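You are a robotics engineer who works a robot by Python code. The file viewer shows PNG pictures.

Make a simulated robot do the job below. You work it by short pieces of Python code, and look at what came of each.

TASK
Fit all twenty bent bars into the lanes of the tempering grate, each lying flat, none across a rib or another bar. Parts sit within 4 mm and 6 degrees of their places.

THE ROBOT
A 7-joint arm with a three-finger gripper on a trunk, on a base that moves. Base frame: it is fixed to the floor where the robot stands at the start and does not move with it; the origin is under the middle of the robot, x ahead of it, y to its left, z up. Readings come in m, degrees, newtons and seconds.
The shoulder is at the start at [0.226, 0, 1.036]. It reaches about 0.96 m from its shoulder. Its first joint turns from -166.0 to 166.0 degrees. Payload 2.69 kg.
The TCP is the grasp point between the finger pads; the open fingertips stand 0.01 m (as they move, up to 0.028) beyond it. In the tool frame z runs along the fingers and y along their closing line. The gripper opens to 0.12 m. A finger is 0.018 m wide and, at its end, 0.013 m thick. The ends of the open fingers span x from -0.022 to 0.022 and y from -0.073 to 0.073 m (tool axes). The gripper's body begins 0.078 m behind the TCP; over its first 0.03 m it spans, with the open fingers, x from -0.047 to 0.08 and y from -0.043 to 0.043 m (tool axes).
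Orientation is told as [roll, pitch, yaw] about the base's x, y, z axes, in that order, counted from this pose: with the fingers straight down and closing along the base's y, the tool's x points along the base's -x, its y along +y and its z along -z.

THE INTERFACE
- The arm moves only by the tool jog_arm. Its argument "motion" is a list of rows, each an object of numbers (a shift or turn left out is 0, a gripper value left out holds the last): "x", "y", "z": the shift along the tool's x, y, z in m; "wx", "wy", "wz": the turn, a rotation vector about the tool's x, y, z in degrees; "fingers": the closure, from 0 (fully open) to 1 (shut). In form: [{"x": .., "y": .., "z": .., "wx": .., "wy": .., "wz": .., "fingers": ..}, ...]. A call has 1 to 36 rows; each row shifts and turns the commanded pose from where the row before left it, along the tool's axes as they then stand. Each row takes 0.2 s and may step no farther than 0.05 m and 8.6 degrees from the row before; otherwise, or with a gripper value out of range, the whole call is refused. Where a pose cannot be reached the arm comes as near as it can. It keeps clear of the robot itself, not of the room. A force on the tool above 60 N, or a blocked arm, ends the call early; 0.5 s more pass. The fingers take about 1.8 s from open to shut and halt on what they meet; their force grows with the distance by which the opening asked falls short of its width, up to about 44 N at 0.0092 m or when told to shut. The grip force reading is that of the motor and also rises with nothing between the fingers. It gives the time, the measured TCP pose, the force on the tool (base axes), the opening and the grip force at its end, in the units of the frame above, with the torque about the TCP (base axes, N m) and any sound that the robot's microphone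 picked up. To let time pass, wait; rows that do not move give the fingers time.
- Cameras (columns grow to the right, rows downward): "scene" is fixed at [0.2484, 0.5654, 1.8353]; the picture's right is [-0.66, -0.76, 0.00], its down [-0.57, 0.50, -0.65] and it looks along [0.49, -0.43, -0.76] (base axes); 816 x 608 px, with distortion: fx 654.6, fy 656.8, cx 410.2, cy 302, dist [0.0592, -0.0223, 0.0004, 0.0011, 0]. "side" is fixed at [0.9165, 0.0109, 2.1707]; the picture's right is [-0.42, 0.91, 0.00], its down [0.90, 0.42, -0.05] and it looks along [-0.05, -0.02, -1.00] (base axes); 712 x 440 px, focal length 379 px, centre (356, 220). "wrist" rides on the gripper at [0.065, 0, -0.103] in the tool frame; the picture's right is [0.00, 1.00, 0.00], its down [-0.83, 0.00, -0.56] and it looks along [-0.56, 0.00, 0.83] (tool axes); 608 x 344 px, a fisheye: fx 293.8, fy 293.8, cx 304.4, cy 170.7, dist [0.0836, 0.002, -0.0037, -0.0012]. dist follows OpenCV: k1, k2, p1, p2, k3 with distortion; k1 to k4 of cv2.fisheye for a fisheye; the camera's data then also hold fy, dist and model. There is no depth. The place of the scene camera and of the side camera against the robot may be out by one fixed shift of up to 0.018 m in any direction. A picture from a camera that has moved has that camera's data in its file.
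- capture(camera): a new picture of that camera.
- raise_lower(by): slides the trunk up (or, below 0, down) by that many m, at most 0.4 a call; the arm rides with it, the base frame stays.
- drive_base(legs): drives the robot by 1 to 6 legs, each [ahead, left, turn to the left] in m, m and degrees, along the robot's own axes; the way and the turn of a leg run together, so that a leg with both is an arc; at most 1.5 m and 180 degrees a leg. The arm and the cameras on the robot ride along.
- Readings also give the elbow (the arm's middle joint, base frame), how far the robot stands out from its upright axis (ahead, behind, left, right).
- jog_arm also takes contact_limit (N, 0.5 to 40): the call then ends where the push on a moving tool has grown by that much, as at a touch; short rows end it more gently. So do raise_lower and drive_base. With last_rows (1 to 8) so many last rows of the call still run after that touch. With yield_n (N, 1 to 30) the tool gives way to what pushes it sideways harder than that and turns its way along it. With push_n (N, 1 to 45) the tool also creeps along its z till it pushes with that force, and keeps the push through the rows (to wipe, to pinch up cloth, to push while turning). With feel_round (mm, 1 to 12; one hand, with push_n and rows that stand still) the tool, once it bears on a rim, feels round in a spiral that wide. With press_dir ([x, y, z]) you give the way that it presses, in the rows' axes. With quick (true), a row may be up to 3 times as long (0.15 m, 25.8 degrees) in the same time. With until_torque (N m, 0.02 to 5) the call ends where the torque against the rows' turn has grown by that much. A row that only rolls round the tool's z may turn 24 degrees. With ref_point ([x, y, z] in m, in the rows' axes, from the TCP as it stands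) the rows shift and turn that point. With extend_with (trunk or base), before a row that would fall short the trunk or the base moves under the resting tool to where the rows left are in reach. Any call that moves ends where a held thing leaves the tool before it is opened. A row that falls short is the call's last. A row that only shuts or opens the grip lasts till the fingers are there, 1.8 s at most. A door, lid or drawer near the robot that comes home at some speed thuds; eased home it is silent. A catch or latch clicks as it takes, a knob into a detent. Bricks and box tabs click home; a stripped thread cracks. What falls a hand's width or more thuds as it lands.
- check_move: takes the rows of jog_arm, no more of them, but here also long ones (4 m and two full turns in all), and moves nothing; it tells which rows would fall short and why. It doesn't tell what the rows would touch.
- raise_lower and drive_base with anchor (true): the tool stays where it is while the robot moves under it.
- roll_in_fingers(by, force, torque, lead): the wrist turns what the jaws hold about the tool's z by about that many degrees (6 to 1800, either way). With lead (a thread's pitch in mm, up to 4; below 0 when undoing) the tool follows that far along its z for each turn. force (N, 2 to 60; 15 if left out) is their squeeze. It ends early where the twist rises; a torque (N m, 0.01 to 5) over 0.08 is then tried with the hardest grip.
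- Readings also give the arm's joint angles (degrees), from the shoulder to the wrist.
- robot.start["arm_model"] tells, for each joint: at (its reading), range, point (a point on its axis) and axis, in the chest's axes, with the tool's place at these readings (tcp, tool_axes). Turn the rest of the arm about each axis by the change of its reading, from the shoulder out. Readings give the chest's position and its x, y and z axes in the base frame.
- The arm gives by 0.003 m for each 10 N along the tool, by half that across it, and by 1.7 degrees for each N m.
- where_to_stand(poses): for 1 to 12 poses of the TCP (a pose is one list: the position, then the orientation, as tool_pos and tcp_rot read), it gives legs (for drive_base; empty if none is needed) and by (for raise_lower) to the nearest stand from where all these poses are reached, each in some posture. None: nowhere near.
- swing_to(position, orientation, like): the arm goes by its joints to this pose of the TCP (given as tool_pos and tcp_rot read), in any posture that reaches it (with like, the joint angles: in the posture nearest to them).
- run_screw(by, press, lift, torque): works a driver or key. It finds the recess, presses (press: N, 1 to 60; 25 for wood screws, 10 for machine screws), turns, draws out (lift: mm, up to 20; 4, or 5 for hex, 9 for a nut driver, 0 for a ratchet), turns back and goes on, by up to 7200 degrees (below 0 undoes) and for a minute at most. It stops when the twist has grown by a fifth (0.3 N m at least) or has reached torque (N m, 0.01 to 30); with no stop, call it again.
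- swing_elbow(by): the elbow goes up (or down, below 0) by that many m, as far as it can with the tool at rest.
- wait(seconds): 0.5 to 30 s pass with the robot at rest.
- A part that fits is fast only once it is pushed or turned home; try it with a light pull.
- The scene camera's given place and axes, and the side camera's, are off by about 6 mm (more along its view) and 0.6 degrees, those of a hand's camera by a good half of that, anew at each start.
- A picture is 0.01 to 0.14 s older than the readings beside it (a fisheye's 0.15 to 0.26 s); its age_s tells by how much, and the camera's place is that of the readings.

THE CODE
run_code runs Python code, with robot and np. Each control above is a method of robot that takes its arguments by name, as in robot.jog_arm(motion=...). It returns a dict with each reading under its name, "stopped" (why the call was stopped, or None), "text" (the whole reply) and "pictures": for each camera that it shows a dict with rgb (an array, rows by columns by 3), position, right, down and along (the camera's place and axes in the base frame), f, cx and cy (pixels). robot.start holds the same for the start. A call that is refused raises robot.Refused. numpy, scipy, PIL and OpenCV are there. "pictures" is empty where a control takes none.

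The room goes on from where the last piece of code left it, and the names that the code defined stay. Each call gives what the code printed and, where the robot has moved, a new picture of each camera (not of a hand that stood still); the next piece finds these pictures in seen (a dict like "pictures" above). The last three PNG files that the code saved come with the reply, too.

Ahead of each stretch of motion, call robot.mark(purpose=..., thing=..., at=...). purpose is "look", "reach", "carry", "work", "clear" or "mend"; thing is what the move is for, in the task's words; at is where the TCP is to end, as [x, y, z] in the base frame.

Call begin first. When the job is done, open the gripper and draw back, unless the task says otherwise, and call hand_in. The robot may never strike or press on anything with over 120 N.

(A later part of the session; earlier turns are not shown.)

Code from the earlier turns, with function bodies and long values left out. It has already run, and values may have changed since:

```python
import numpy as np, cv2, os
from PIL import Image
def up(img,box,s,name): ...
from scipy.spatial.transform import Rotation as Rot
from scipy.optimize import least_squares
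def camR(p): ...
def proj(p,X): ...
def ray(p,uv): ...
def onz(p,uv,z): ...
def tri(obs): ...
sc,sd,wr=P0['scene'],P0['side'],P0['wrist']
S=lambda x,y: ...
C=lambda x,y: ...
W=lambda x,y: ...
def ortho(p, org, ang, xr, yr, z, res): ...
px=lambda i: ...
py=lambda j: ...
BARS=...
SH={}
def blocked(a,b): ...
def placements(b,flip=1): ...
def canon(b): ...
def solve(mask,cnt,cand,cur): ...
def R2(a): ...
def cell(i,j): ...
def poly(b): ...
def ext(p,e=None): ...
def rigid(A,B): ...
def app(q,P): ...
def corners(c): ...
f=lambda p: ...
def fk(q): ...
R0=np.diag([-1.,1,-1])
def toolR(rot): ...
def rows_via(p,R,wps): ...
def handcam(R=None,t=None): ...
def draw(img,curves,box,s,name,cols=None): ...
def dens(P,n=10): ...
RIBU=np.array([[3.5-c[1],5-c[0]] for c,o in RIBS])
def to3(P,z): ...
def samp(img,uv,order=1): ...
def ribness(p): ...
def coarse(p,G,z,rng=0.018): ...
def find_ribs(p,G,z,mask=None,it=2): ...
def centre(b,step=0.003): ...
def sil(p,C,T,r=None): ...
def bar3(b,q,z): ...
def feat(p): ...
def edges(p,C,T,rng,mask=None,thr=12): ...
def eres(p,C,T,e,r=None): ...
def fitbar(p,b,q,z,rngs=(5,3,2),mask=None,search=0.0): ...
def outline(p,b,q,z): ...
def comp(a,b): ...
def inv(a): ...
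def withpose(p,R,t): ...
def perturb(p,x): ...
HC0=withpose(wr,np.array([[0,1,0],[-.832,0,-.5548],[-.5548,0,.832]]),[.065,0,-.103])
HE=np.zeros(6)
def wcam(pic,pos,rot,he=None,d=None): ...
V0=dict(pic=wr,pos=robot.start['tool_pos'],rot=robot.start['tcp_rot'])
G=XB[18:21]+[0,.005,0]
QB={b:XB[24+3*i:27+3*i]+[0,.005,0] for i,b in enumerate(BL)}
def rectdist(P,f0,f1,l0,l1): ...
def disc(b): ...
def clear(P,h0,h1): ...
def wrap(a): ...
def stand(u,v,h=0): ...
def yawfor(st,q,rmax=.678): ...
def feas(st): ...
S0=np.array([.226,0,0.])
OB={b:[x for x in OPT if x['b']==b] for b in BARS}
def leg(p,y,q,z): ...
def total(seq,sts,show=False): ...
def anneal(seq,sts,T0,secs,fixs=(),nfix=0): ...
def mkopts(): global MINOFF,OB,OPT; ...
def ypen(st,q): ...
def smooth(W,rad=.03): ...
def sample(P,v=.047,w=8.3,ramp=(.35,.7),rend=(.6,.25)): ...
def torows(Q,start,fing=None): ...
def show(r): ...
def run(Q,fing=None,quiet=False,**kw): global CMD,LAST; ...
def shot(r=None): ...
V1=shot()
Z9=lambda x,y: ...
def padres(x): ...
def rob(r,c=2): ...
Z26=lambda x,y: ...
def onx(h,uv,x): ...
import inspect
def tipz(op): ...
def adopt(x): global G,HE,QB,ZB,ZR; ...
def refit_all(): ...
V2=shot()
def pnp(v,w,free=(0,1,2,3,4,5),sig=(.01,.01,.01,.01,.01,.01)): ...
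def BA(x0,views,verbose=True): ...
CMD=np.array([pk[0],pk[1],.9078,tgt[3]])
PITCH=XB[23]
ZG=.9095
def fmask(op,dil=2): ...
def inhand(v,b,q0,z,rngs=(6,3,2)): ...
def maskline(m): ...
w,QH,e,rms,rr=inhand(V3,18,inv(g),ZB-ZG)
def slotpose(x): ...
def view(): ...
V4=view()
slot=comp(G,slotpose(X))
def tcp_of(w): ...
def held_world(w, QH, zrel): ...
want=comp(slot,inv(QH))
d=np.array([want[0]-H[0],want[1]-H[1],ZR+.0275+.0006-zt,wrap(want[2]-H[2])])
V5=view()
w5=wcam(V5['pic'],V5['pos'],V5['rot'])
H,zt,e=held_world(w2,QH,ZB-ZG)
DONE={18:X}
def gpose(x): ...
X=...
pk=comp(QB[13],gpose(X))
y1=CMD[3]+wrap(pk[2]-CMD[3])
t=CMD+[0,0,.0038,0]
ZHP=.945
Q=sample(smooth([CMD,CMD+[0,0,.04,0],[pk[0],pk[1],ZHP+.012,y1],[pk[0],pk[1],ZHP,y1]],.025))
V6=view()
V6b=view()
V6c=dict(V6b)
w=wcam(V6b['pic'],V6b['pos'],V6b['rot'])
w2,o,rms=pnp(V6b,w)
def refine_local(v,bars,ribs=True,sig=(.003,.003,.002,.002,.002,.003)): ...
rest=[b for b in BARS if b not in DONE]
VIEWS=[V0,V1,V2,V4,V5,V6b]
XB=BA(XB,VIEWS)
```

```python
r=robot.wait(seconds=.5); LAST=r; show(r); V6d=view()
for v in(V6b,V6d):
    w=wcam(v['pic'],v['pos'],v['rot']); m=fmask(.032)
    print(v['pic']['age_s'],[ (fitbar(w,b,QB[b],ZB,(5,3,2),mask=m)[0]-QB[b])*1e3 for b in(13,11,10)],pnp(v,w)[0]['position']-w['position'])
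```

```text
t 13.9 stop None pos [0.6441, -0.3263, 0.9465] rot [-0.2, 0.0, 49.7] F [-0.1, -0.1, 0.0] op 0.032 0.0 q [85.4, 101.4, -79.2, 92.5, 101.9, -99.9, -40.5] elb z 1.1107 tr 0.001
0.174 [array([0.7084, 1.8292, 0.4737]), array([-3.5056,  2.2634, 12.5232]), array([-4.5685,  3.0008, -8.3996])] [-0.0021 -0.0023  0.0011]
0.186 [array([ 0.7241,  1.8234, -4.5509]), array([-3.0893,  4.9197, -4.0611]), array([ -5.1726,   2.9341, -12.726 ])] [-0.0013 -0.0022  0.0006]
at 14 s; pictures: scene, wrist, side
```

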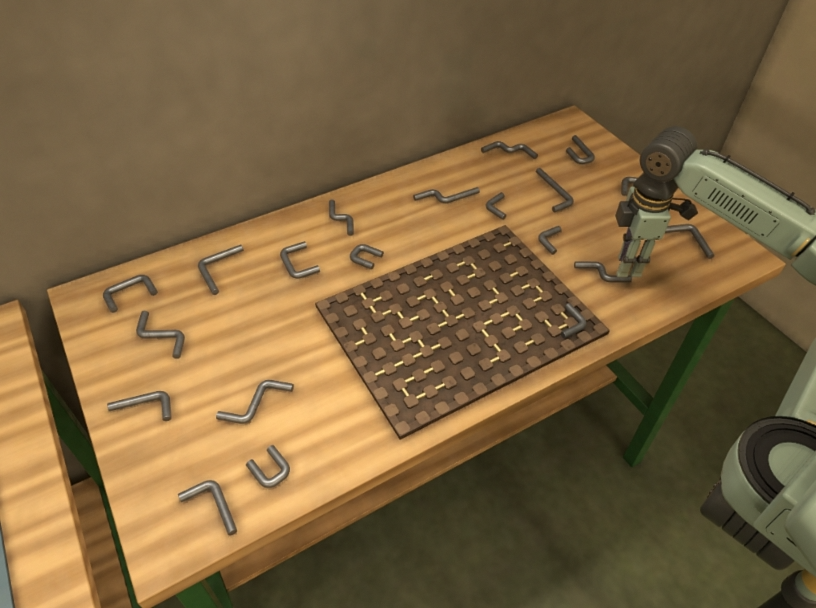

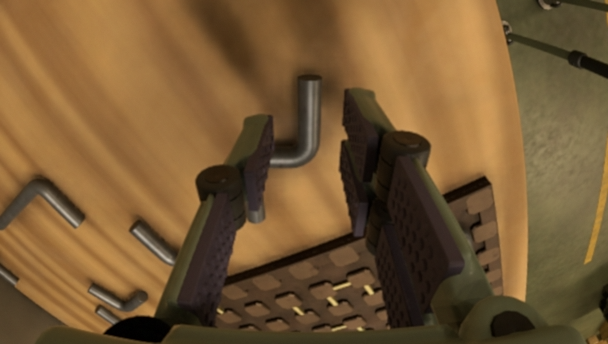

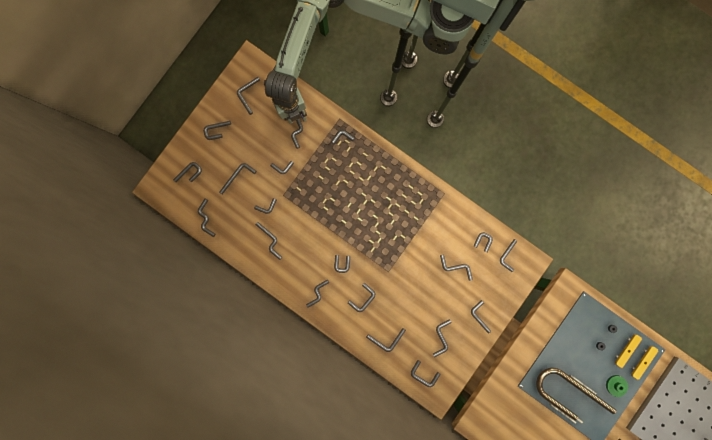

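```python
VIEWS=[V0,V1,V2,V4,V5,V6b]; adopt(XB); PITCH=.03795; RB=.0066; EXT=.0135
HCAM=-perturb(HC0,HE)['position'][2]
ZGR=ZR+.1175-HCAM      # TCP height (by vision) for a grasp
ZPL=ZR+.1286-HCAM      # TCP height (by vision) for letting go
print(HCAM,ZGR,ZPL,ZB,ZR)
FRAME=np.zeros(4)      # true minus reported pose
def view():
    v=shot(); rd=np.array(LAST['tool_pos'])+FRAME[:3]; v['cmd']=CMD.copy(); v['rd']=rd
    v['pos']=(CMD[:3]+rd)/2 if np.abs(rd-CMD[:3]).max()<.006 else np.array([CMD[0],CMD[1],(CMD[2]+rd[2])/2]); v['rot']=[0,0,np.degrees(CMD[3])]; return v
def barmask(w,b,q,z,pad=.003):
    m=np.zeros((344,608),np.uint8); C,T=bar3(b,q,z); uv=proj(w,C); d=np.linalg.norm(C-w['position'],axis=1)
    for u,dd in zip(uv,d):
        if np.abs(u).max()<2000: cv2.circle(m,tuple(np.round(u).astype(int).tolist()),int((RB+pad)*310/dd)+1,1,-1)
    return m.astype(bool)
def locate(v,target=None,held=None,sig=(.002,.002,.0011,.002,.002,.003),rng=.006):
    m=fmask(v['op'])
    if held: m=m|barmask(wcam(v['pic'],[0,0,0],[0,0,0]),*held,pad=.001)
    d=np.zeros(6); w=wcam(v['pic'],v['pos'],v['rot']); Gc=coarse(w,G,ZR,rng); Q={}
    bars=[b for b in BARS if b not in DONE and not(held and b==held[0])]
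    for it in range(2):
        w=wcam(v['pic'],v['pos'],v['rot'],d=d); o=find_ribs(w,Gc if it==0 else G,ZR,m); E={}
        if len(o)<4: o={}
        for b in bars:
            C,T=bar3(b,QB[b],ZB); uv=proj(w,C); ins=(uv[:,0]>5)&(uv[:,0]<603)&(uv[:,1]>5)&(uv[:,1]<320)
            if ins.mean()<.25 or np.linalg.norm(C.mean(0)-w['position'])>.34: continue
            if edges(w,C,T,6,m)[2].sum()<15: continue
            q,e,rms,rr=fitbar(w,b,Q.get(b,QB[b]),ZB,(7,3,2) if it==0 else (3,2),mask=m)
            if e[2].sum()>=15 and np.linalg.norm(q[:2]-QB[b][:2])<.015 and rms<1: E[b]=e
        ks=list(o); U=np.array([o[k] for k in ks]).reshape(-1,2); Xw=to3(app(G,RIBU[ks]*PITCH),ZR); bl=list(E); CT={b:centre(b) for b in bl}
        def res(x):
            w=wcam(v['pic'],v['pos'],v['rot'],d=x[:6]); out=[x[:6]/np.array(sig),rob((proj(w,Xw)-U).ravel()/.35)]
            for i,b in enumerate(bl):
                y=x[6+4*i:10+4*i]; q=QB[b]+y[:3]; c,t=CT[b]
                out+=[y/[.0007,.0007,.008,.00012],rob(eres(w,to3(app(q,c),ZB),to3(t@R2(q[2]).T,0),E[b],RB+y[3])/.4)*.4/(1. if b==target else 2.)]
            return np.concatenate(out)
        r=least_squares(res,np.append(d,np.zeros(4*len(bl))),x_scale=1e-3,max_nfev=12); d=r.x[:6]; Q={b:QB[b]+r.x[6+4*i:9+4*i] for i,b in enumerate(bl)}
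    w=wcam(v['pic'],v['pos'],v['rot'],d=d); sg=np.sqrt(np.diag(np.linalg.inv(r.jac.T@r.jac)))[:6]
    H,zt,e=held_world(w,None,ZB-ZGR); v.update(w=w,H=H,z=zt,Q=Q,ribs=o,mask=m,sg=sg)
    print('  seen: ribs',len(o),'bars',bl,'hand-cmd mm',(np.append(H[:2]-v['cmd'][:2],zt-v['cmd'][2])*1e3).round(1),'yaw',round(np.degrees(wrap(H[2]-v['cmd'][3])),2),'sz',round(sg[2]*1e3,2),'read-cmd',((v['rd']-v['cmd'][:3])*1e3).round(1))
    return v
def brief(r,tag): print(tag,'t',r['time_s'],'stop',r['stopped'],'F',r['force'],'op',r['opening'],r['gripper_force'],'q7',r['joint angles'][6],'q6',r['joint angles'][5],'elb',r['elbow'][2])
def go(Q,fing=None,tag='',**kw):
    r=run(Q,fing,quiet=True,**kw); brief(r,tag)
    if r['stopped']: raise RuntimeError('stopped: '+r['text'])
    return r
def name(b):
    n=SH[b][0]; t=SH[b][1]
    return 'bent bar ('+('L' if len(n)==2 else 'W' if len(n)==4 else 'Z' if t[0]!=t[1] else 'J' if n[0]!=n[2] else 'U')+')'
def width(x): return .0137 if x['seg']>=0 else .0137+PITCH
def preopen(x): return width(x)+.0185
TILES=[]
def tile(v,curves,box=(120,0,500,260),s=1.9): TILES.append(draw(v['pic']['rgb'],curves,box,s,None))
def flush():
    global TILES
    T=TILES[-4:]; T=T+[np.zeros_like(T[0])]*(len(T)%2)
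    Image.fromarray(np.vstack([np.hstack(T[k:k+2]) for k in range(0,len(T),2)])).save('a.png'); TILES=[]
def pick(x,v=None,squeeze=.0085):
    global QH,ZREL
    b=x['b']; v=locate(view() if v is None else v,target=b); assert b in v['Q'],'bar not seen'
    q=v['Q'][b]; want=comp(q,gpose(x)); tile(v,outline(v['w'],b,q,ZB)); wd=width(x)
    zg=ZGR+tipz(wd)-tipz(.0137)
    d=np.array([want[0]-v['H'][0],want[1]-v['H'][1],zg-v['z'],wrap(want[2]-v['H'][2])]); assert np.hypot(d[0],d[1])<.012 and abs(d[3])<.06,d
    t=CMD+d; robot.mark(purpose='reach',thing=name(b),at=t[:3].tolist())
    r=go(sample(smooth([CMD,t+[0,0,.018,0],t],.005),v=.017,ramp=(.7,),rend=(.45,.12)),tag='down'); assert abs(r['force'][2])<6
    v=locate(view(),target=b); q=v['Q'][b]; want=comp(q,gpose(x))
    d=np.array([want[0]-v['H'][0],want[1]-v['H'][1],zg-v['z'],wrap(want[2]-v['H'][2])]); print('  left over',(d*1e3).round(1)); assert np.abs(d[:3]).max()<.004
    d[np.abs(d)<[.001,.001,.0007,.006]]=0; t=CMD+d; f=1-(wd-squeeze)/.12; zh=v['z']+d[2]
    r=go([t,t],[f,f],tag='grip') if d.any() else go([t],[f],tag='grip')
    assert abs(r['opening']-wd)<.003,'opening'
    v=view(); ZREL=ZB-zh; w,QH,e,rms,rr=inhand(v,b,inv(gpose(x)),ZREL); dq=comp(QH,gpose(x)); dq[2]=wrap(dq[2])
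    print('  in hand',(dq*1e3).round(1),'rms',round(rms,2),e[2].sum(),'r',round(rr*1e3,2),'zrel',round(ZREL*1e3,1)); tile(v,outline(w,b,QH,ZREL))
    assert np.abs(dq[:2]).max()<.003 and abs(dq[2])<.03
    return v
SHO=S0.copy()
def bestyaw(q): return ypen(tuple(SHO),tuple(map(float,q)))[0]
def route(p,z0,z1,zend,yaw,rad=.025):
    a=CMD.copy(); W=[a,np.array([a[0],a[1],z0,a[3]])]; e=np.array([p[0],p[1],z1,yaw]); s=SHO[:2]
    u=e[:2]-a[:2]; f=np.clip((s-a[:2])@u/(u@u),0,1); c=a[:2]+f*u; dist=np.linalg.norm(c-s); rmin=min(.30,np.linalg.norm(a[:2]-s),np.linalg.norm(e[:2]-s))
    if dist<rmin-.005:
        a0=np.arctan2(*(a[:2]-s)[::-1]); a1=np.arctan2(*(e[:2]-s)[::-1]); r0=np.linalg.norm(a[:2]-s); r1=np.linalg.norm(e[:2]-s)
        for k in np.linspace(0,1,9)[1:-1]:
            c=a[:2]+k*u-s; c=s+c*max(1,(rmin+.005)/np.linalg.norm(c)); W.append(np.array([c[0],c[1],z0+(z1-z0)*k,a[3]+(yaw-a[3])*k]))
    W+=[e,np.array([p[0],p[1],zend,yaw])]
    return sample(smooth(W,rad),ramp=(.35,.7),rend=(.55,.2,.04))
def carry(x):
    global VP
    b=x['b']; slot=comp(G,slotpose(x)); pl=comp(slot,inv(QH)); y=bestyaw(pl)
    Q=route(pl,.962,.960,ZPL+.024,y); robot.mark(purpose='carry',thing=name(b),at=[pl[0],pl[1],ZPL])
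    r=go(Q,tag='carry'); assert abs(r['opening']-width(x))<.003
    VP=locate(view(),held=(b,QH,ZREL),sig=(.003,.003,.002,.003,.003,.004))
    tile(VP,outline(wcam(VP['pic'],[0,0,0],[0,0,0]),b,QH,ZREL)+list(VP['ribs'].values()))
pick(X); carry(X); flush()
```

```text
0.09753111829842671 0.9096539493393107 0.9207539493393108 0.8855055212433176 0.8896850676377375
  seen: ribs 0 bars [11, 13] hand-cmd mm [-0.1 -0.7  1.6] yaw 0.01 sz 0.77 read-cmd [-0.6 -1.6  1.5]
down t 14.9 stop None F [-1.1, -0.1, 0.0] op 0.032 0.0 q7 -39.3 q6 -96.9 elb 1.0962
  seen: ribs 0 bars [10, 11, 13] hand-cmd mm [-0.3 -0.1  2.4] yaw 0.06 sz 0.6 read-cmd [-0.5  0.2  2.4]
  left over [ 0.4 -0.4 -0.8  0.8]
grip t 16.1 stop None F [-0.4, -0.5, -0.2] op 0.0137 39.5 q7 -39.2 q6 -96.9 elb 1.0937
  in hand [ 0.3 -0.3  7. ] rms 0.0 4 r 6.6 zrel -24.1
carry t 18.9 stop None F [0.3, 0.5, -1.1] op 0.0137 38.7 q7 45.4 q6 -93.3 elb 1.1461
  seen: ribs 18 bars [] hand-cmd mm [0.3 1.2 0.3] yaw 0.09 sz 0.33 read-cmd [-0.2  2.  -0.4]
at 19 s; pictures: scene, wrist, side, a.png
```

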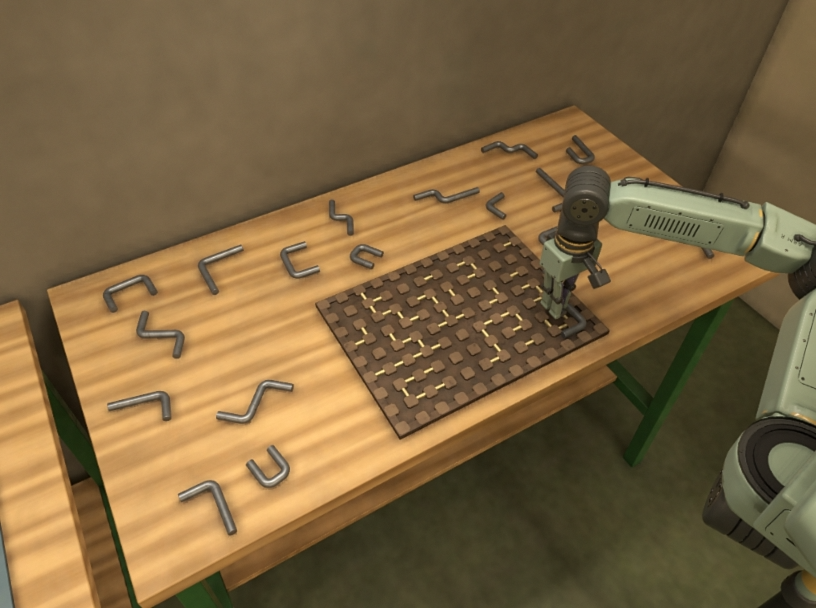

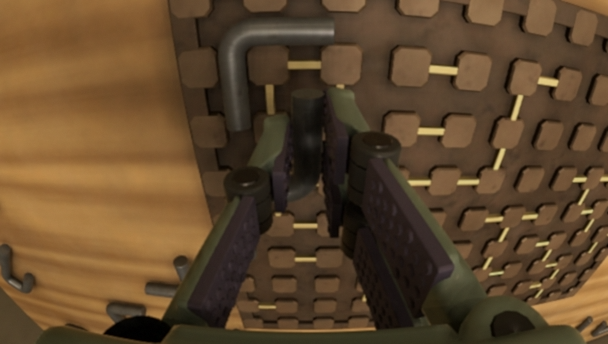

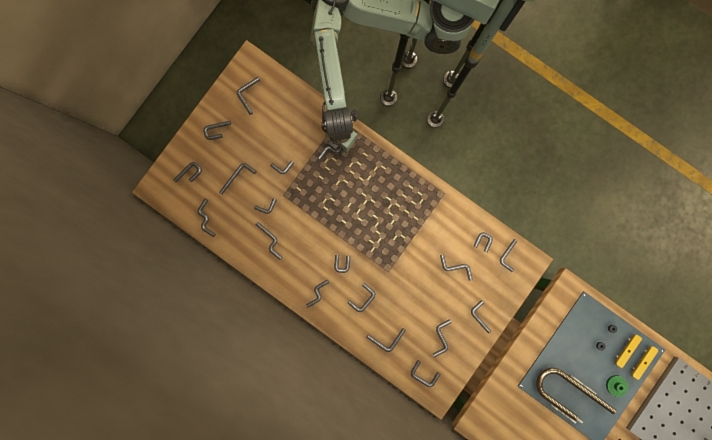

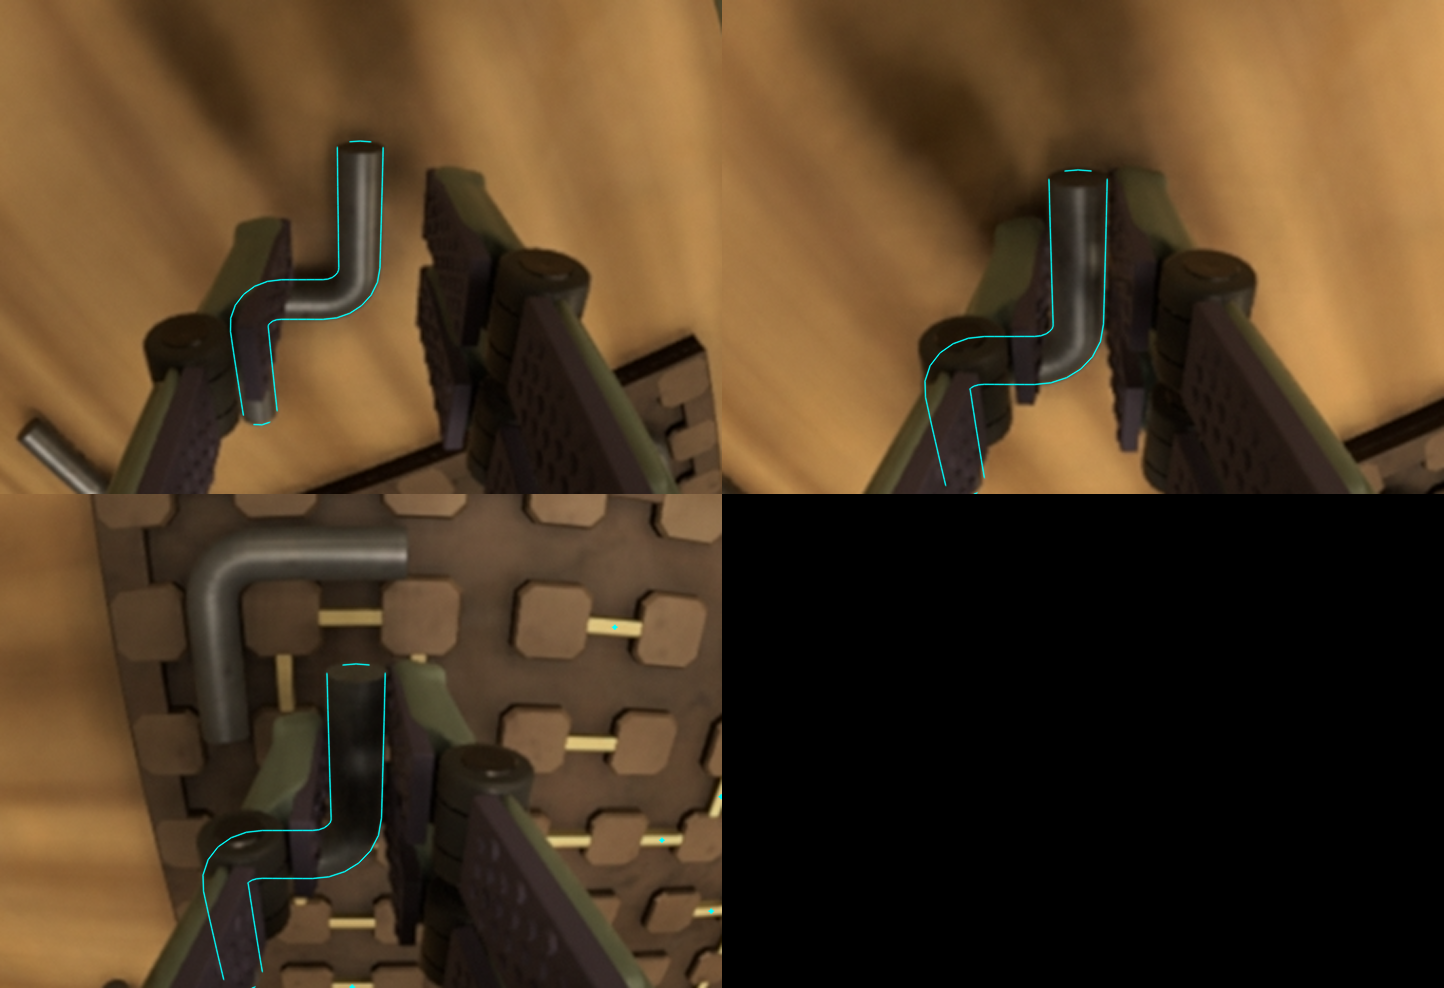

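```python
def fixedcam(nm,pic):
    p=perturb(sc,XB[0:6]) if nm=='scene' else perturb(sd,XB[6:12]); p['rgb']=pic['rgb']; p.pop('feat',None); return p
def heldtiles(b,pics=None):
    out=[]
    for nm,s in(('scene',7),('side',11)):
        p=fixedcam(nm,robot.capture(camera=nm)['pictures'][nm]); q=comp(VP['H'],QH); z=VP['z']+ZREL
        c=np.round(proj(p,bar3(b,q,z)[0]).mean(0)).astype(int); hw,hh=int(361/s),int(247/s)
        im=draw(p['rgb'],outline(p,b,q,z),(c[0]-hw,c[1]-hh,c[0]+hw,c[1]+hh),s,None); out.append(cv2.resize(im,(722,494)))
    return out
QH=comp(np.array([.0003,-.0003,0]),inv(gpose(X)))
TILES=heldtiles(13); tile(VP,outline(wcam(VP['pic'],[0,0,0],[0,0,0]),13,QH,ZREL),(240,80,354,158),6.333); TILES[-1]=cv2.resize(TILES[-1],(722,494))
tile(VP,outline(wcam(VP['pic'],[0,0,0],[0,0,0]),13,QH,ZREL),(240,140,354,218),6.333); TILES[-1]=cv2.resize(np.clip(TILES[-1]*2.,0,255).astype(np.uint8),(722,494)); flush()
```

```text
at 19 s; pictures: a.png
```

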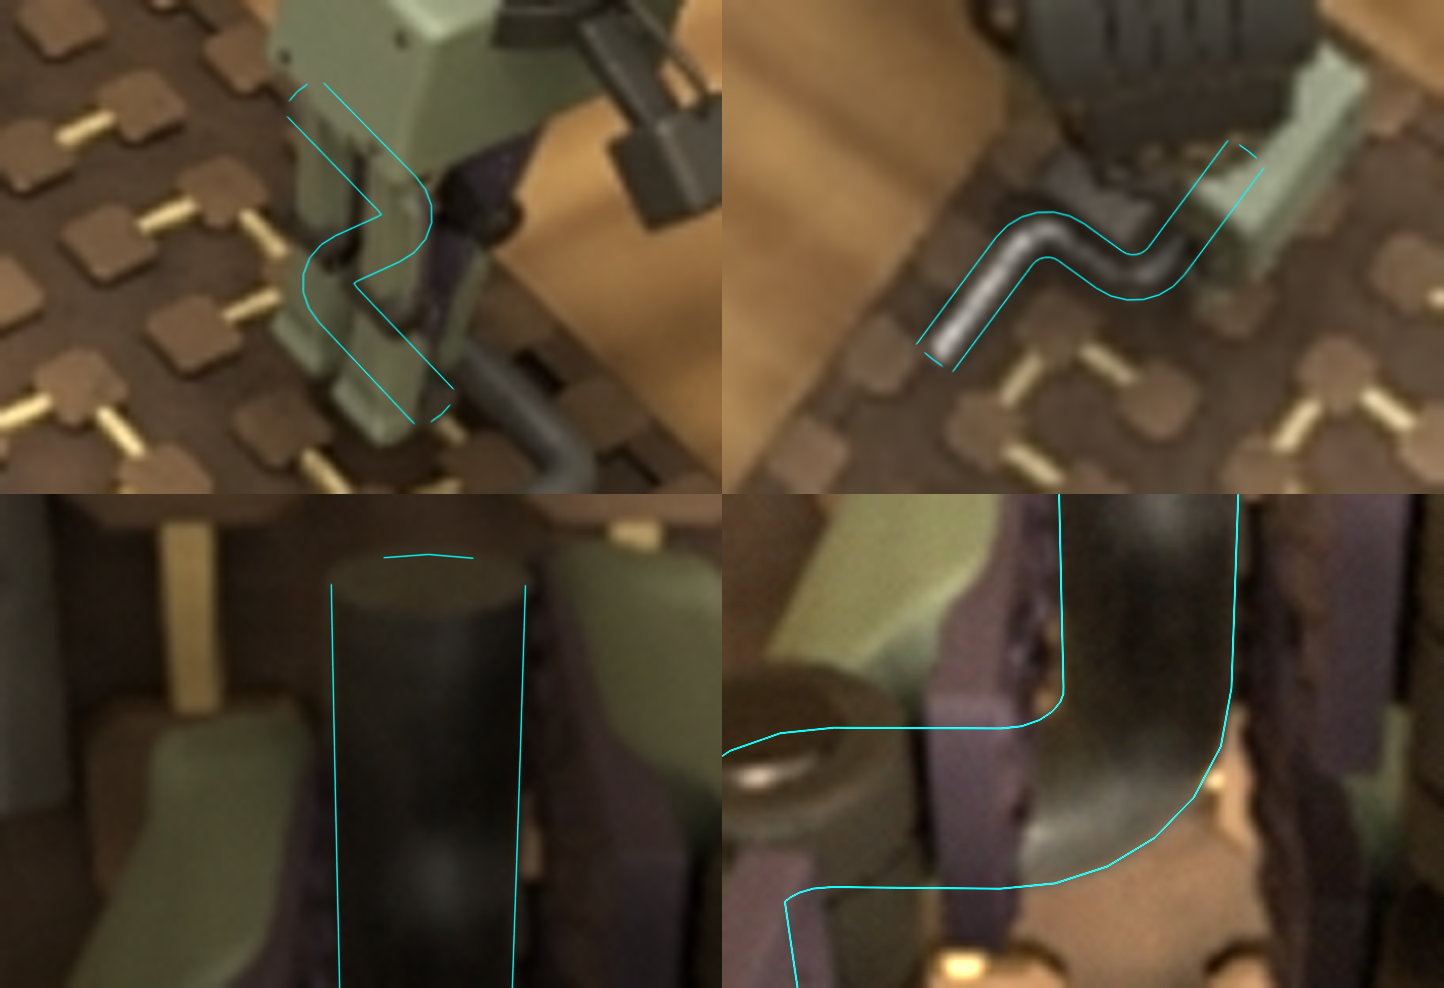

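```python
def inhand(v,b,q0,z,g=None,f0=0):
    w=wcam(v['pic'],[0,0,0],[0,0,0]); m=fmask(v['op'],1); y=np.array([f0,-.0003,0,0]); pri=y.copy()
    for rg in(5,3,2):
        e=edges(w,*bar3(b,comp(y[:3],q0),z),rg,m,thr=9)
        r=least_squares(lambda y:np.append(rob(eres(w,*bar3(b,comp(y[:3],q0),z),e,RB+y[3])/.4)*.4/.8,(y-pri)/[.0008,.0003,.003,.00015]),y,x_scale=1e-3); y=r.x
    return w,comp(y[:3],q0),e,(np.sqrt(np.mean(r.fun[:-4]**2))*.8 if e[2].any() else 0),RB+y[3]
def place(x):
    b=x['b']; slot=comp(G,slotpose(x)); want=comp(slot,inv(QH)); wd=width(x); zp=ZPL+tipz(wd)-tipz(.0137); v=VP
    d=np.array([want[0]-v['H'][0],want[1]-v['H'][1],zp-v['z'],wrap(want[2]-v['H'][2])]); assert np.hypot(d[0],d[1])<.012 and abs(d[3])<.04,d
    t=CMD+d; robot.mark(purpose='carry',thing=name(b),at=t[:3].tolist())
    r=go(sample(smooth([CMD,t+[0,0,.013,0],t],.004),v=.011,ramp=(.7,),rend=(.45,.12)),tag='set')
    v=locate(view(),held=(b,QH,ZREL),sig=(.003,.003,.002,.003,.003,.004))
    err=app(comp(v['H'],QH),ext(poly(b)))-app(slot,ext(poly(b))); em=np.linalg.norm(err,axis=1).max()
    print('  off its place by mm',(err.mean(0)*1e3).round(1),'max',round(em*1e3,1),'z',round((v['z']-zp)*1e3,1))
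    tile(v,outline(v['w'],b,slot,v['z']+ZREL))
    assert em<.0022 and r['force'][2]<7 and v['z']-zp<.0025,'check'
    return v
def letgo(x):
    robot.mark(purpose='clear',thing=name(x['b']),at=CMD[:3].tolist())
    go([CMD.copy()],[1-(width(x)+.008)/.12],tag='open'); DONE[x['b']]=x
def reach(x):
    pk=comp(QB[x['b']],gpose(x)); y=bestyaw(pk); Q=route(pk,.960,.957,.943,y)
    robot.mark(purpose='reach',thing=name(x['b']),at=[pk[0],pk[1],ZGR])
    go(Q,[None,None]+[1-preopen(x)/.12]*(len(Q)-2),tag='reach')
def choose(b,si,y1,y2,seg=None):
    c=[o for o in OB[b] if o['si']==si and abs(wrap(o['pick'][2]-np.radians(y1)))<.1 and abs(wrap(o['place'][2]-np.radians(y2)))<.1 and(seg is None or o['seg']==seg)]
    x=min(c,key=lambda o:o['off']); print('bar',b,'slot',si,'seg',x['seg'],'off',round(x['off'],3),'tight',[t for t in x['tight'] if t in[d['si'] for d in DONE.values()]]); return x
place(X); letgo(X); X=choose(11,9,-13,-11); reach(X); pick(X); carry(X); flush()
```

```text
set t 20.0 stop None F [-1.2, -0.6, -1.1] op 0.0137 38.7 q7 45.7 q6 -91.8 elb 1.1315
  seen: ribs 14 bars [] hand-cmd mm [ 0.6  0.2 -0. ] yaw -0.21 sz 0.24 read-cmd [-1.5 -1.2 -0.4]
  off its place by mm [ 0.2 -1.1] max 1.3 z -0.3
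open t 20.6 stop None F [-0.1, -0.4, -0.1] op 0.0221 0.2 q7 45.7 q6 -91.9 elb 1.1315
bar 11 slot 9 seg 1 off 0.022 tight []
reach t 22.7 stop None F [-0.2, -0.4, 0.2] op 0.032 0.0 q7 17.3 q6 -98.5 elb 1.1162
  seen: ribs 5 bars [9, 10, 11, 12] hand-cmd mm [-0.   0.7  0.1] yaw -0.19 sz 0.26 read-cmd [-0.3 -0.3 -0.7]
down t 23.9 stop None F [1.0, 0.7, 0.8] op 0.032 0.1 q7 17.6 q6 -95.3 elb 1.1048
  seen: ribs 0 bars [9, 10] hand-cmd mm [ 0.8  1.  -0.6] yaw -0.02 sz 0.71 read-cmd [-0.1  0.3 -1.1]
Traceback (most recent call last):
  File "code34", line 29, in <module>
    place(X); letgo(X); X=choose(11,9,-13,-11); reach(X); pick(X); carry(X); flush()
                                                          ~~~~^^^
  File "code32", line 66, in pick
    v=locate(view(),target=b); q=v['Q'][b]; want=comp(q,gpose(x))
                                 ~~~~~~^^^
KeyError: 11
at 24 s; pictures: scene, wrist, side
```

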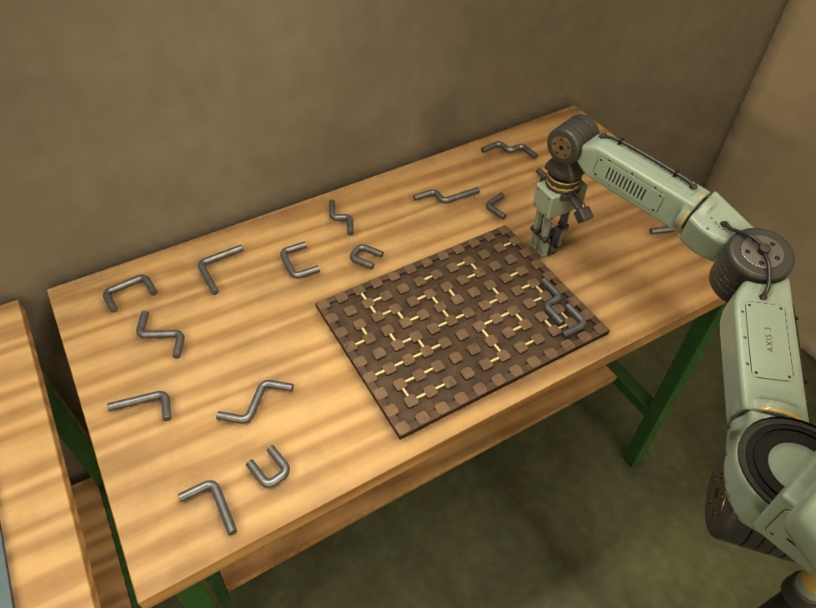

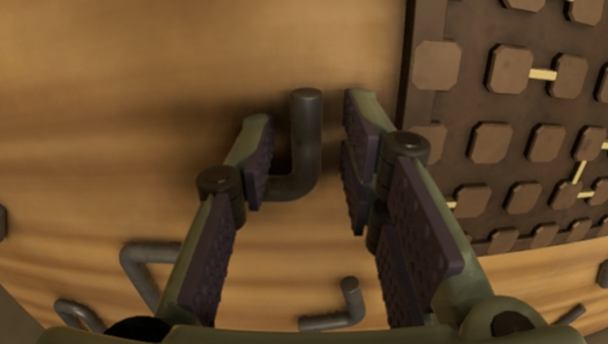

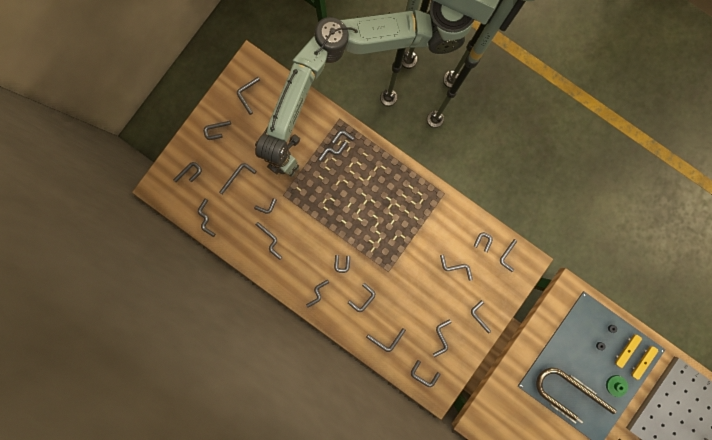

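```python
edges.__defaults__=(None,6)
def grip(x,q_prev=None,squeeze=.0085):
    global QH,ZREL
    b=x['b']; wd=width(x); zg=ZGR+tipz(wd)-tipz(.0137)
    v=locate(view(),target=b); q=v['Q'].get(b,QB[b] if q_prev is None else q_prev); want=comp(q,gpose(x))
    d=np.array([want[0]-v['H'][0],want[1]-v['H'][1],zg-v['z'],wrap(want[2]-v['H'][2])]); print('  left over',(d*1e3).round(1)); assert np.abs(d[:3]).max()<.004
    d0=d.copy(); d[np.abs(d)<[.0012,.0012,.0008,.008]]=0; t=CMD+d; f=1-(wd-squeeze)/.12; zh=v['z']+d[2]; f0=(R2(-CMD[3])@(d0-d)[:2])[0]
    robot.mark(purpose='reach',thing=name(b),at=t[:3].tolist())
    r=go([t,t],[f,f],tag='grip') if d.any() else go([t],[f],tag='grip')
    assert abs(r['opening']-wd)<.003,'opening'
    v=view(); ZREL=ZB-zh; w,QH,e,rms,rr=inhand(v,b,inv(gpose(x)),ZREL,f0=f0); dq=comp(QH,gpose(x)); dq[2]=wrap(dq[2])
    print('  in hand',(dq*1e3).round(1),'rms',round(rms,2),e[2].sum(),'r',round(rr*1e3,2),'zrel',round(ZREL*1e3,1)); tile(v,outline(w,b,QH,ZREL))
    assert np.abs(dq[:2]).max()<.003 and abs(dq[2])<.03
def pick(x,v=None,squeeze=.0085):
    b=x['b']; v=locate(view() if v is None else v,target=b); assert b in v['Q'],'bar not seen'
    q=v['Q'][b]; want=comp(q,gpose(x)); tile(v,outline(v['w'],b,q,ZB)); wd=width(x)
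    zg=ZGR+tipz(wd)-tipz(.0137)
    d=np.array([want[0]-v['H'][0],want[1]-v['H'][1],zg-v['z'],wrap(want[2]-v['H'][2])]); assert np.hypot(d[0],d[1])<.012 and abs(d[3])<.06,d
    t=CMD+d; robot.mark(purpose='reach',thing=name(b),at=t[:3].tolist())
    r=go(sample(smooth([CMD,t+[0,0,.018,0],t],.005),v=.017,ramp=(.7,),rend=(.45,.12)),tag='down'); assert abs(r['force'][2])<6
    grip(x,q,squeeze)
grip(X); carry(X); flush()
```

```text
seen: ribs 0 bars [9, 10, 11] hand-cmd mm [ 0.8  1.1 -0.9] yaw -0.02 sz 0.55 read-cmd [-0.1  0.3 -1.1]
  left over [-1.  -0.6  1.  -5.4]
grip t 25.3 stop None F [0.1, 0.9, 0.0] op 0.0139 38.9 q7 17.4 q6 -95.5 elb 1.1077
  in hand [-1.7 -0.2  1.2] rms 0.3 12 r 6.6 zrel -24.1
carry t 27.5 stop None F [-0.7, -0.6, -0.2] op 0.0139 39.4 q7 46.9 q6 -94.2 elb 1.1453
  seen: ribs 18 bars [] hand-cmd mm [ 0.8  0.2 -0.8] yaw -0.28 sz 0.44 read-cmd [-0.4  0.4 -0.1]
at 28 s; pictures: scene, wrist, side, a.png
```

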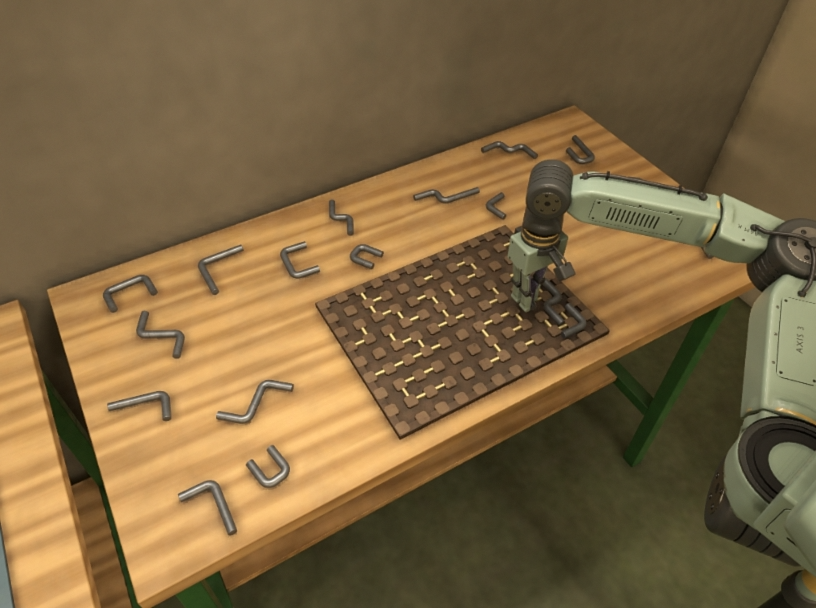

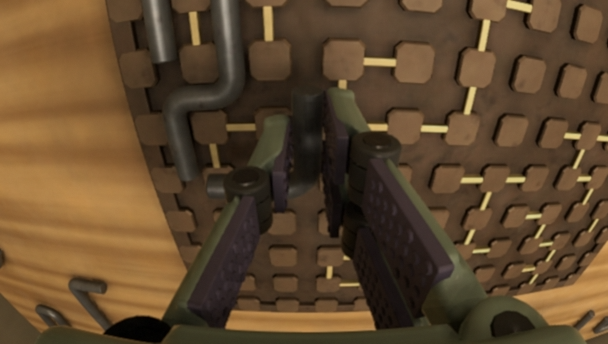

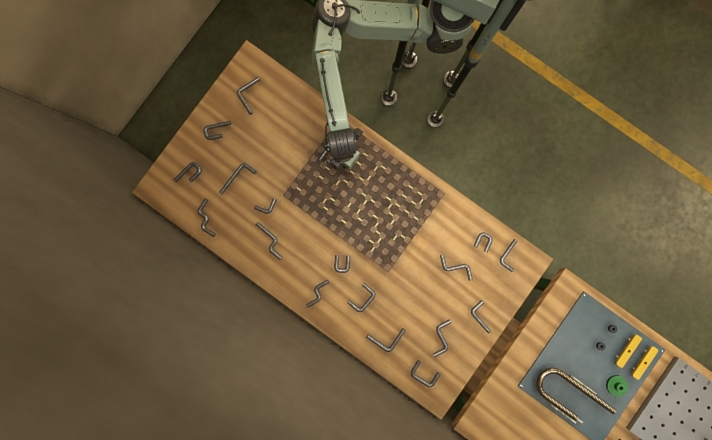

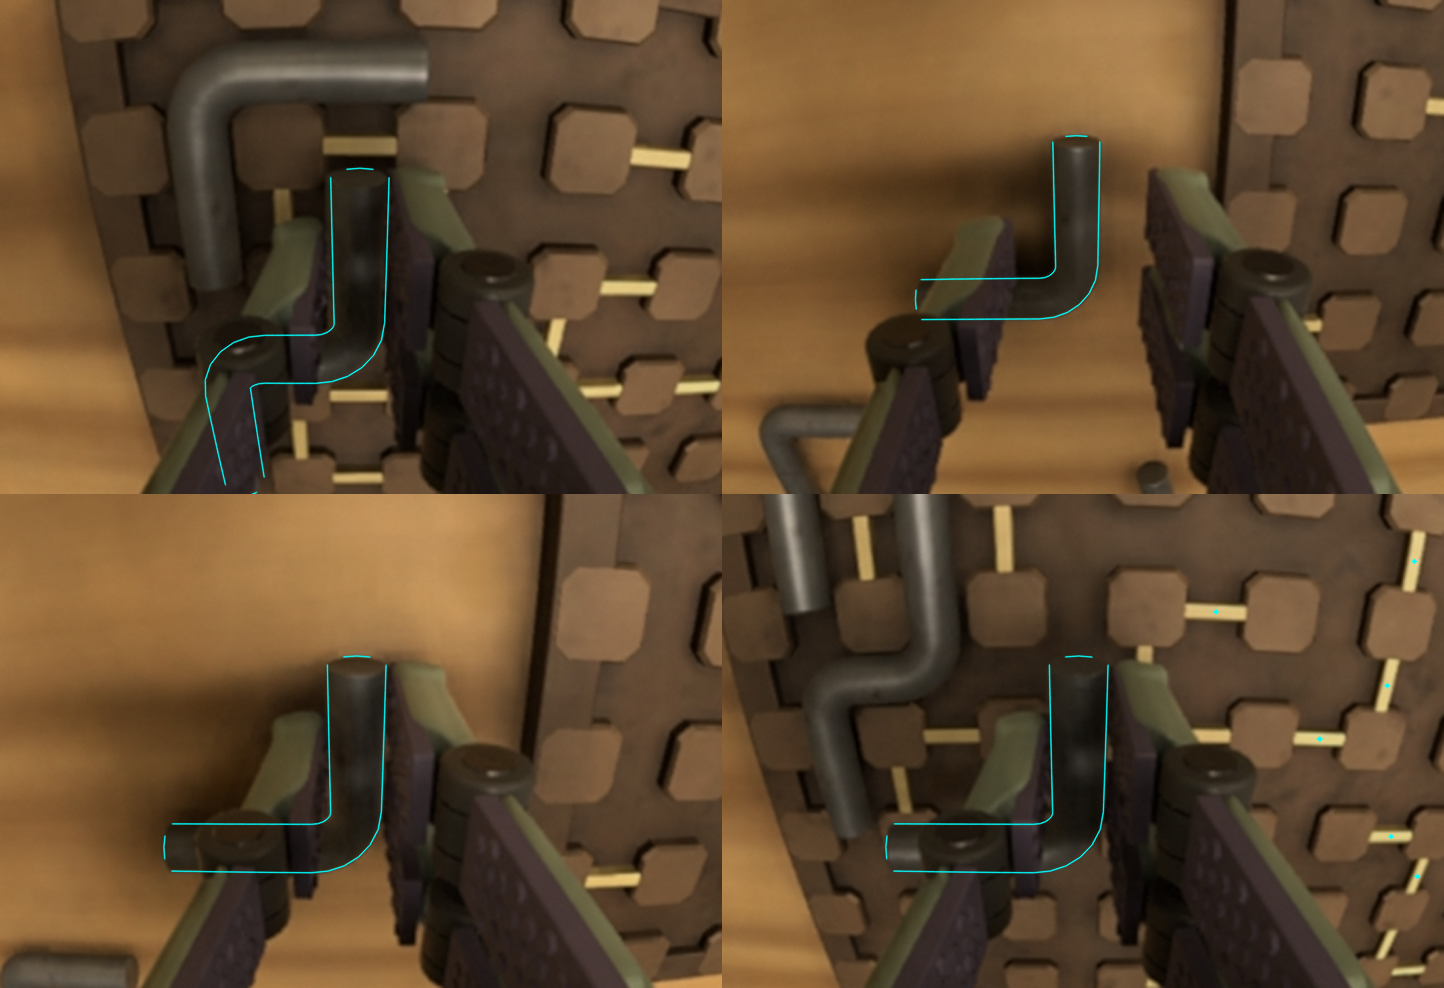

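```python
QH=comp(np.array([-.0013,-.0002,0]),inv(gpose(X)))
place(X); letgo(X)
def lift(x,z=.965):
    t=CMD.copy(); t[2]=z; robot.mark(purpose='clear',thing=name(x['b']),at=t[:3].tolist())
    go(sample(smooth([CMD,t]),v=.025,ramp=(.5,),rend=(.4,)),tag='lift')
BASE=np.array([0,0,0.]); BREAD=np.array([-0.0013,-0.0026,np.radians(-.2)])
def drive(st,x):
    global CMD,BASE,BREAD,SHO,LAST
    tgt=comp(st,np.array([-.226,0,0])); d=comp(inv(BASE),tgt); th=wrap(d[2]); a=R2(-th/2)@d[:2]/np.sinc(th/2/np.pi)
    hand=comp(inv(BASE),CMD[[0,1,3]]); e=comp(tgt,hand)
    robot.mark(purpose='reach',thing=name(x['b']),at=[e[0],e[1],CMD[2]])
    print('leg',a,np.degrees(th)); r=robot.drive_base(legs=[[float(a[0]),float(a[1]),float(np.degrees(th))]]); LAST=r; show(r)
    br=np.array(r['robot x, y, heading']); br[2]=np.radians(br[2]); print('base',br,'wanted',tgt)
    BASE=comp(BASE,comp(inv(BREAD),br)); BREAD=br; e=comp(BASE,hand); CMD=np.array([e[0],e[1],CMD[2],e[2]]); SHO=comp(BASE,np.array([.226,0,0]))
    print('CMD',CMD,np.degrees(CMD[3]),'shoulder in grate frame',comp(inv(G),SHO))
lift(X); drive(stand(-.384,.255),OB[15][0])
v=view(); tile(v,[]); flush()
```

```text
set t 28.7 stop None F [-0.3, 0.6, -0.5] op 0.0139 39.1 q7 47.1 q6 -92.7 elb 1.1321
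  seen: ribs 10 bars [] hand-cmd mm [ 0.8  0.4 -0.4] yaw -0.09 sz 0.21 read-cmd [-0.1  1.5 -0.8]
  off its place by mm [0.2 0.3] max 0.4 z 0.4
open t 29.3 stop None F [-0.7, -0.1, -0.4] op 0.021 0.7 q7 47.1 q6 -92.7 elb 1.1321
lift t 30.3 stop None F [0.1, 0.3, -0.5] op 0.021 0.0 q7 46.0 q6 -96.3 elb 1.1562
leg [0.1931 0.3712] -10.753981550795569
t 33.9 stop None pos [0.9016, 0.1108, 0.9654] rot [-0.1, 0.1, -21.3] F [0.7, -0.2, 0.6] op 0.021 0.1 q [65.4, 107.8, -80.8, 98.5, 108.9, -96.3, 46.1] elb z 1.1488 tr 0.0
base [ 0.2243  0.3591 -0.1902] wanted [ 0.2267  0.351  -0.1877]
CMD [ 0.8991  0.1168  0.965  -0.3695] -21.170518764024195 shoulder in grate frame [-0.3885  0.2661  0.0009]
at 34 s; pictures: scene, wrist, side, a.png
```

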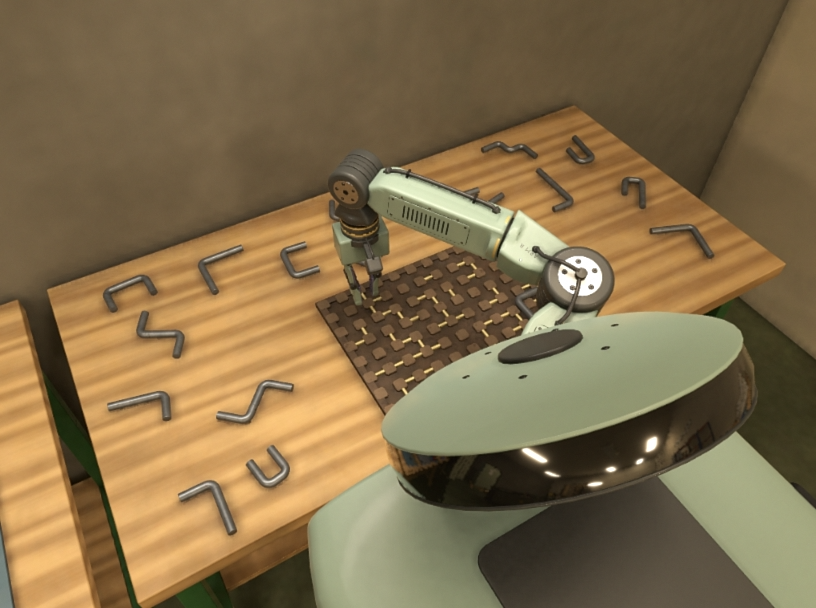

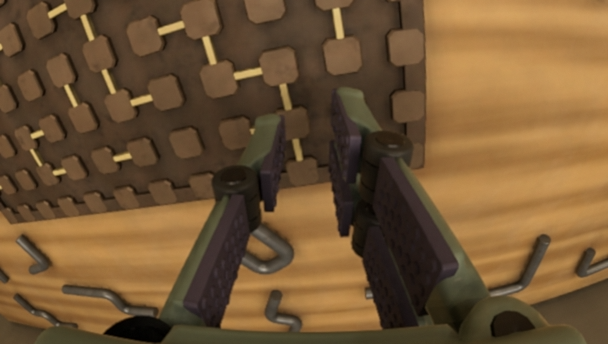

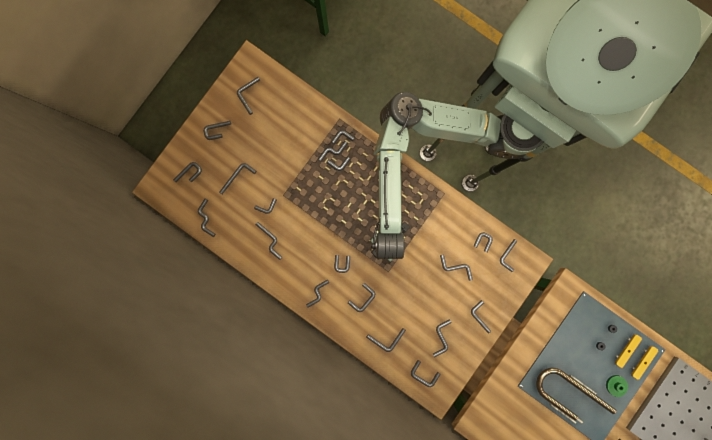

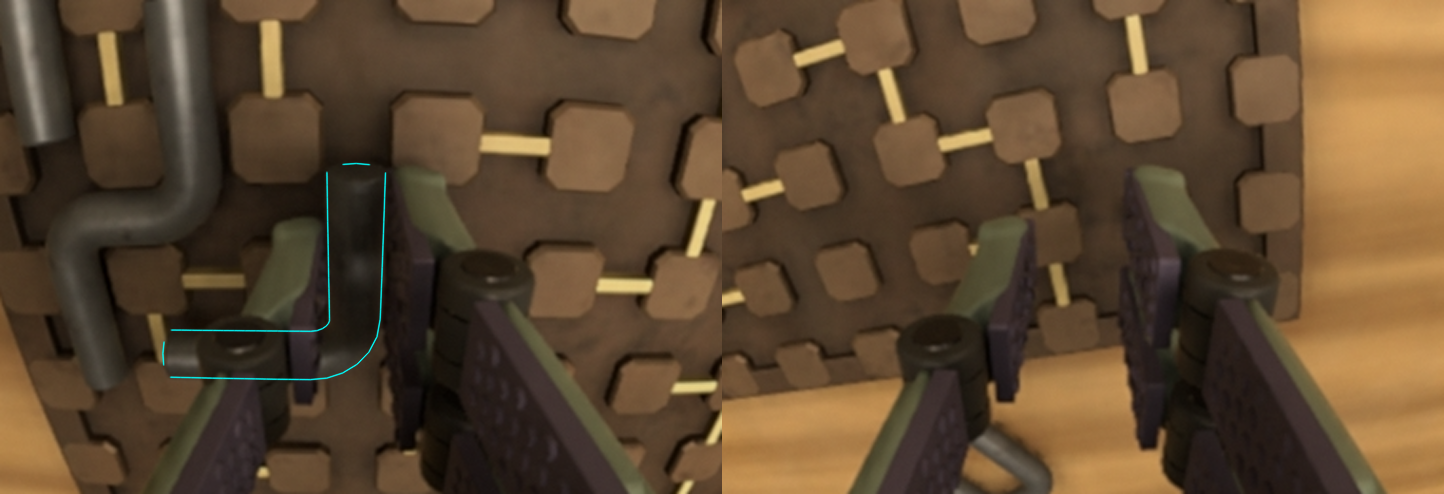

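```python
def relocate():
    global CMD,SHO,BASE,FRAME
    FRAME=np.zeros(4); v=view(); v['pos']=np.array(LAST['tool_pos']); v=locate(v,sig=(.01,.01,.002,.002,.002,.01),rng=.015)
    assert len(v['ribs'])>=5 or len(v['Q'])>=2
    rd=np.array(LAST['tool_pos']); FRAME[:2]=(v['H'][:2]-rd[:2])*.6
    new=np.array([(v['H'][0]+rd[0]+FRAME[0])/2,(v['H'][1]+rd[1]+FRAME[1])/2,CMD[3]+.7*wrap(v['H'][2]-CMD[3])]); T=comp(new,inv(CMD[[0,1,3]]))
    BASE=comp(T,BASE); SHO=comp(T,SHO); CMD[[0,1,3]]=new; print('frame',FRAME*1e3,'shoulder in grate frame',comp(inv(G),SHO))
relocate()
X=choose(15,19,51,-11); print(np.linalg.norm(comp(QB[15],gpose(X))[:2]-SHO[:2]))
reach(X); pick(X); carry(X); flush()
```

```text
seen: ribs 11 bars [5] hand-cmd mm [ 3.1 -4.8  0.5] yaw -0.15 sz 0.42 read-cmd [ 2.5 -6.   0.4]
frame [0.3808 0.733  0.     0.    ] shoulder in grate frame [-0.3844  0.2625 -0.0008]
bar 15 slot 19 seg 1 off 0.0 tight []
0.6633945541126203
reach t 36.9 stop None F [0.2, 0.7, -0.1] op 0.0319 0.1 q7 -15.5 q6 -99.1 elb 1.1152
  seen: ribs 0 bars [1, 2, 15, 16] hand-cmd mm [ 0.3 -0.7 -1. ] yaw 0.09 sz 0.33 read-cmd [ 0.2  0.2 -2.4]
down t 38.0 stop None F [-0.2, -0.3, -0.3] op 0.0319 0.0 q7 -14.9 q6 -96.8 elb 1.0982
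  seen: ribs 0 bars [1, 2, 15, 16] hand-cmd mm [-0.  -1.3 -0.5] yaw -0.02 sz 0.27 read-cmd [-0.5  0.2 -1.3]
  left over [-0.2  0.8 -0.5 -3.4]
grip t 39.0 stop None F [-1.0, -0.1, -0.6] op 0.014 35.0 q7 -14.9 q6 -96.8 elb 1.0982
  in hand [0.6 0.1 0.9] rms 0.31 51 r 6.69 zrel -24.6
carry t 43.1 stop None F [0.6, 0.1, -2.5] op 0.014 38.2 q7 -8.3 q6 -99.8 elb 1.1162
  seen: ribs 4 bars [6, 10] hand-cmd mm [ 1.2 -0.4  3.4] yaw -0.12 sz 0.33 read-cmd [1.2 0.6 3. ]
at 43 s; pictures: scene, wrist, side, a.png
```

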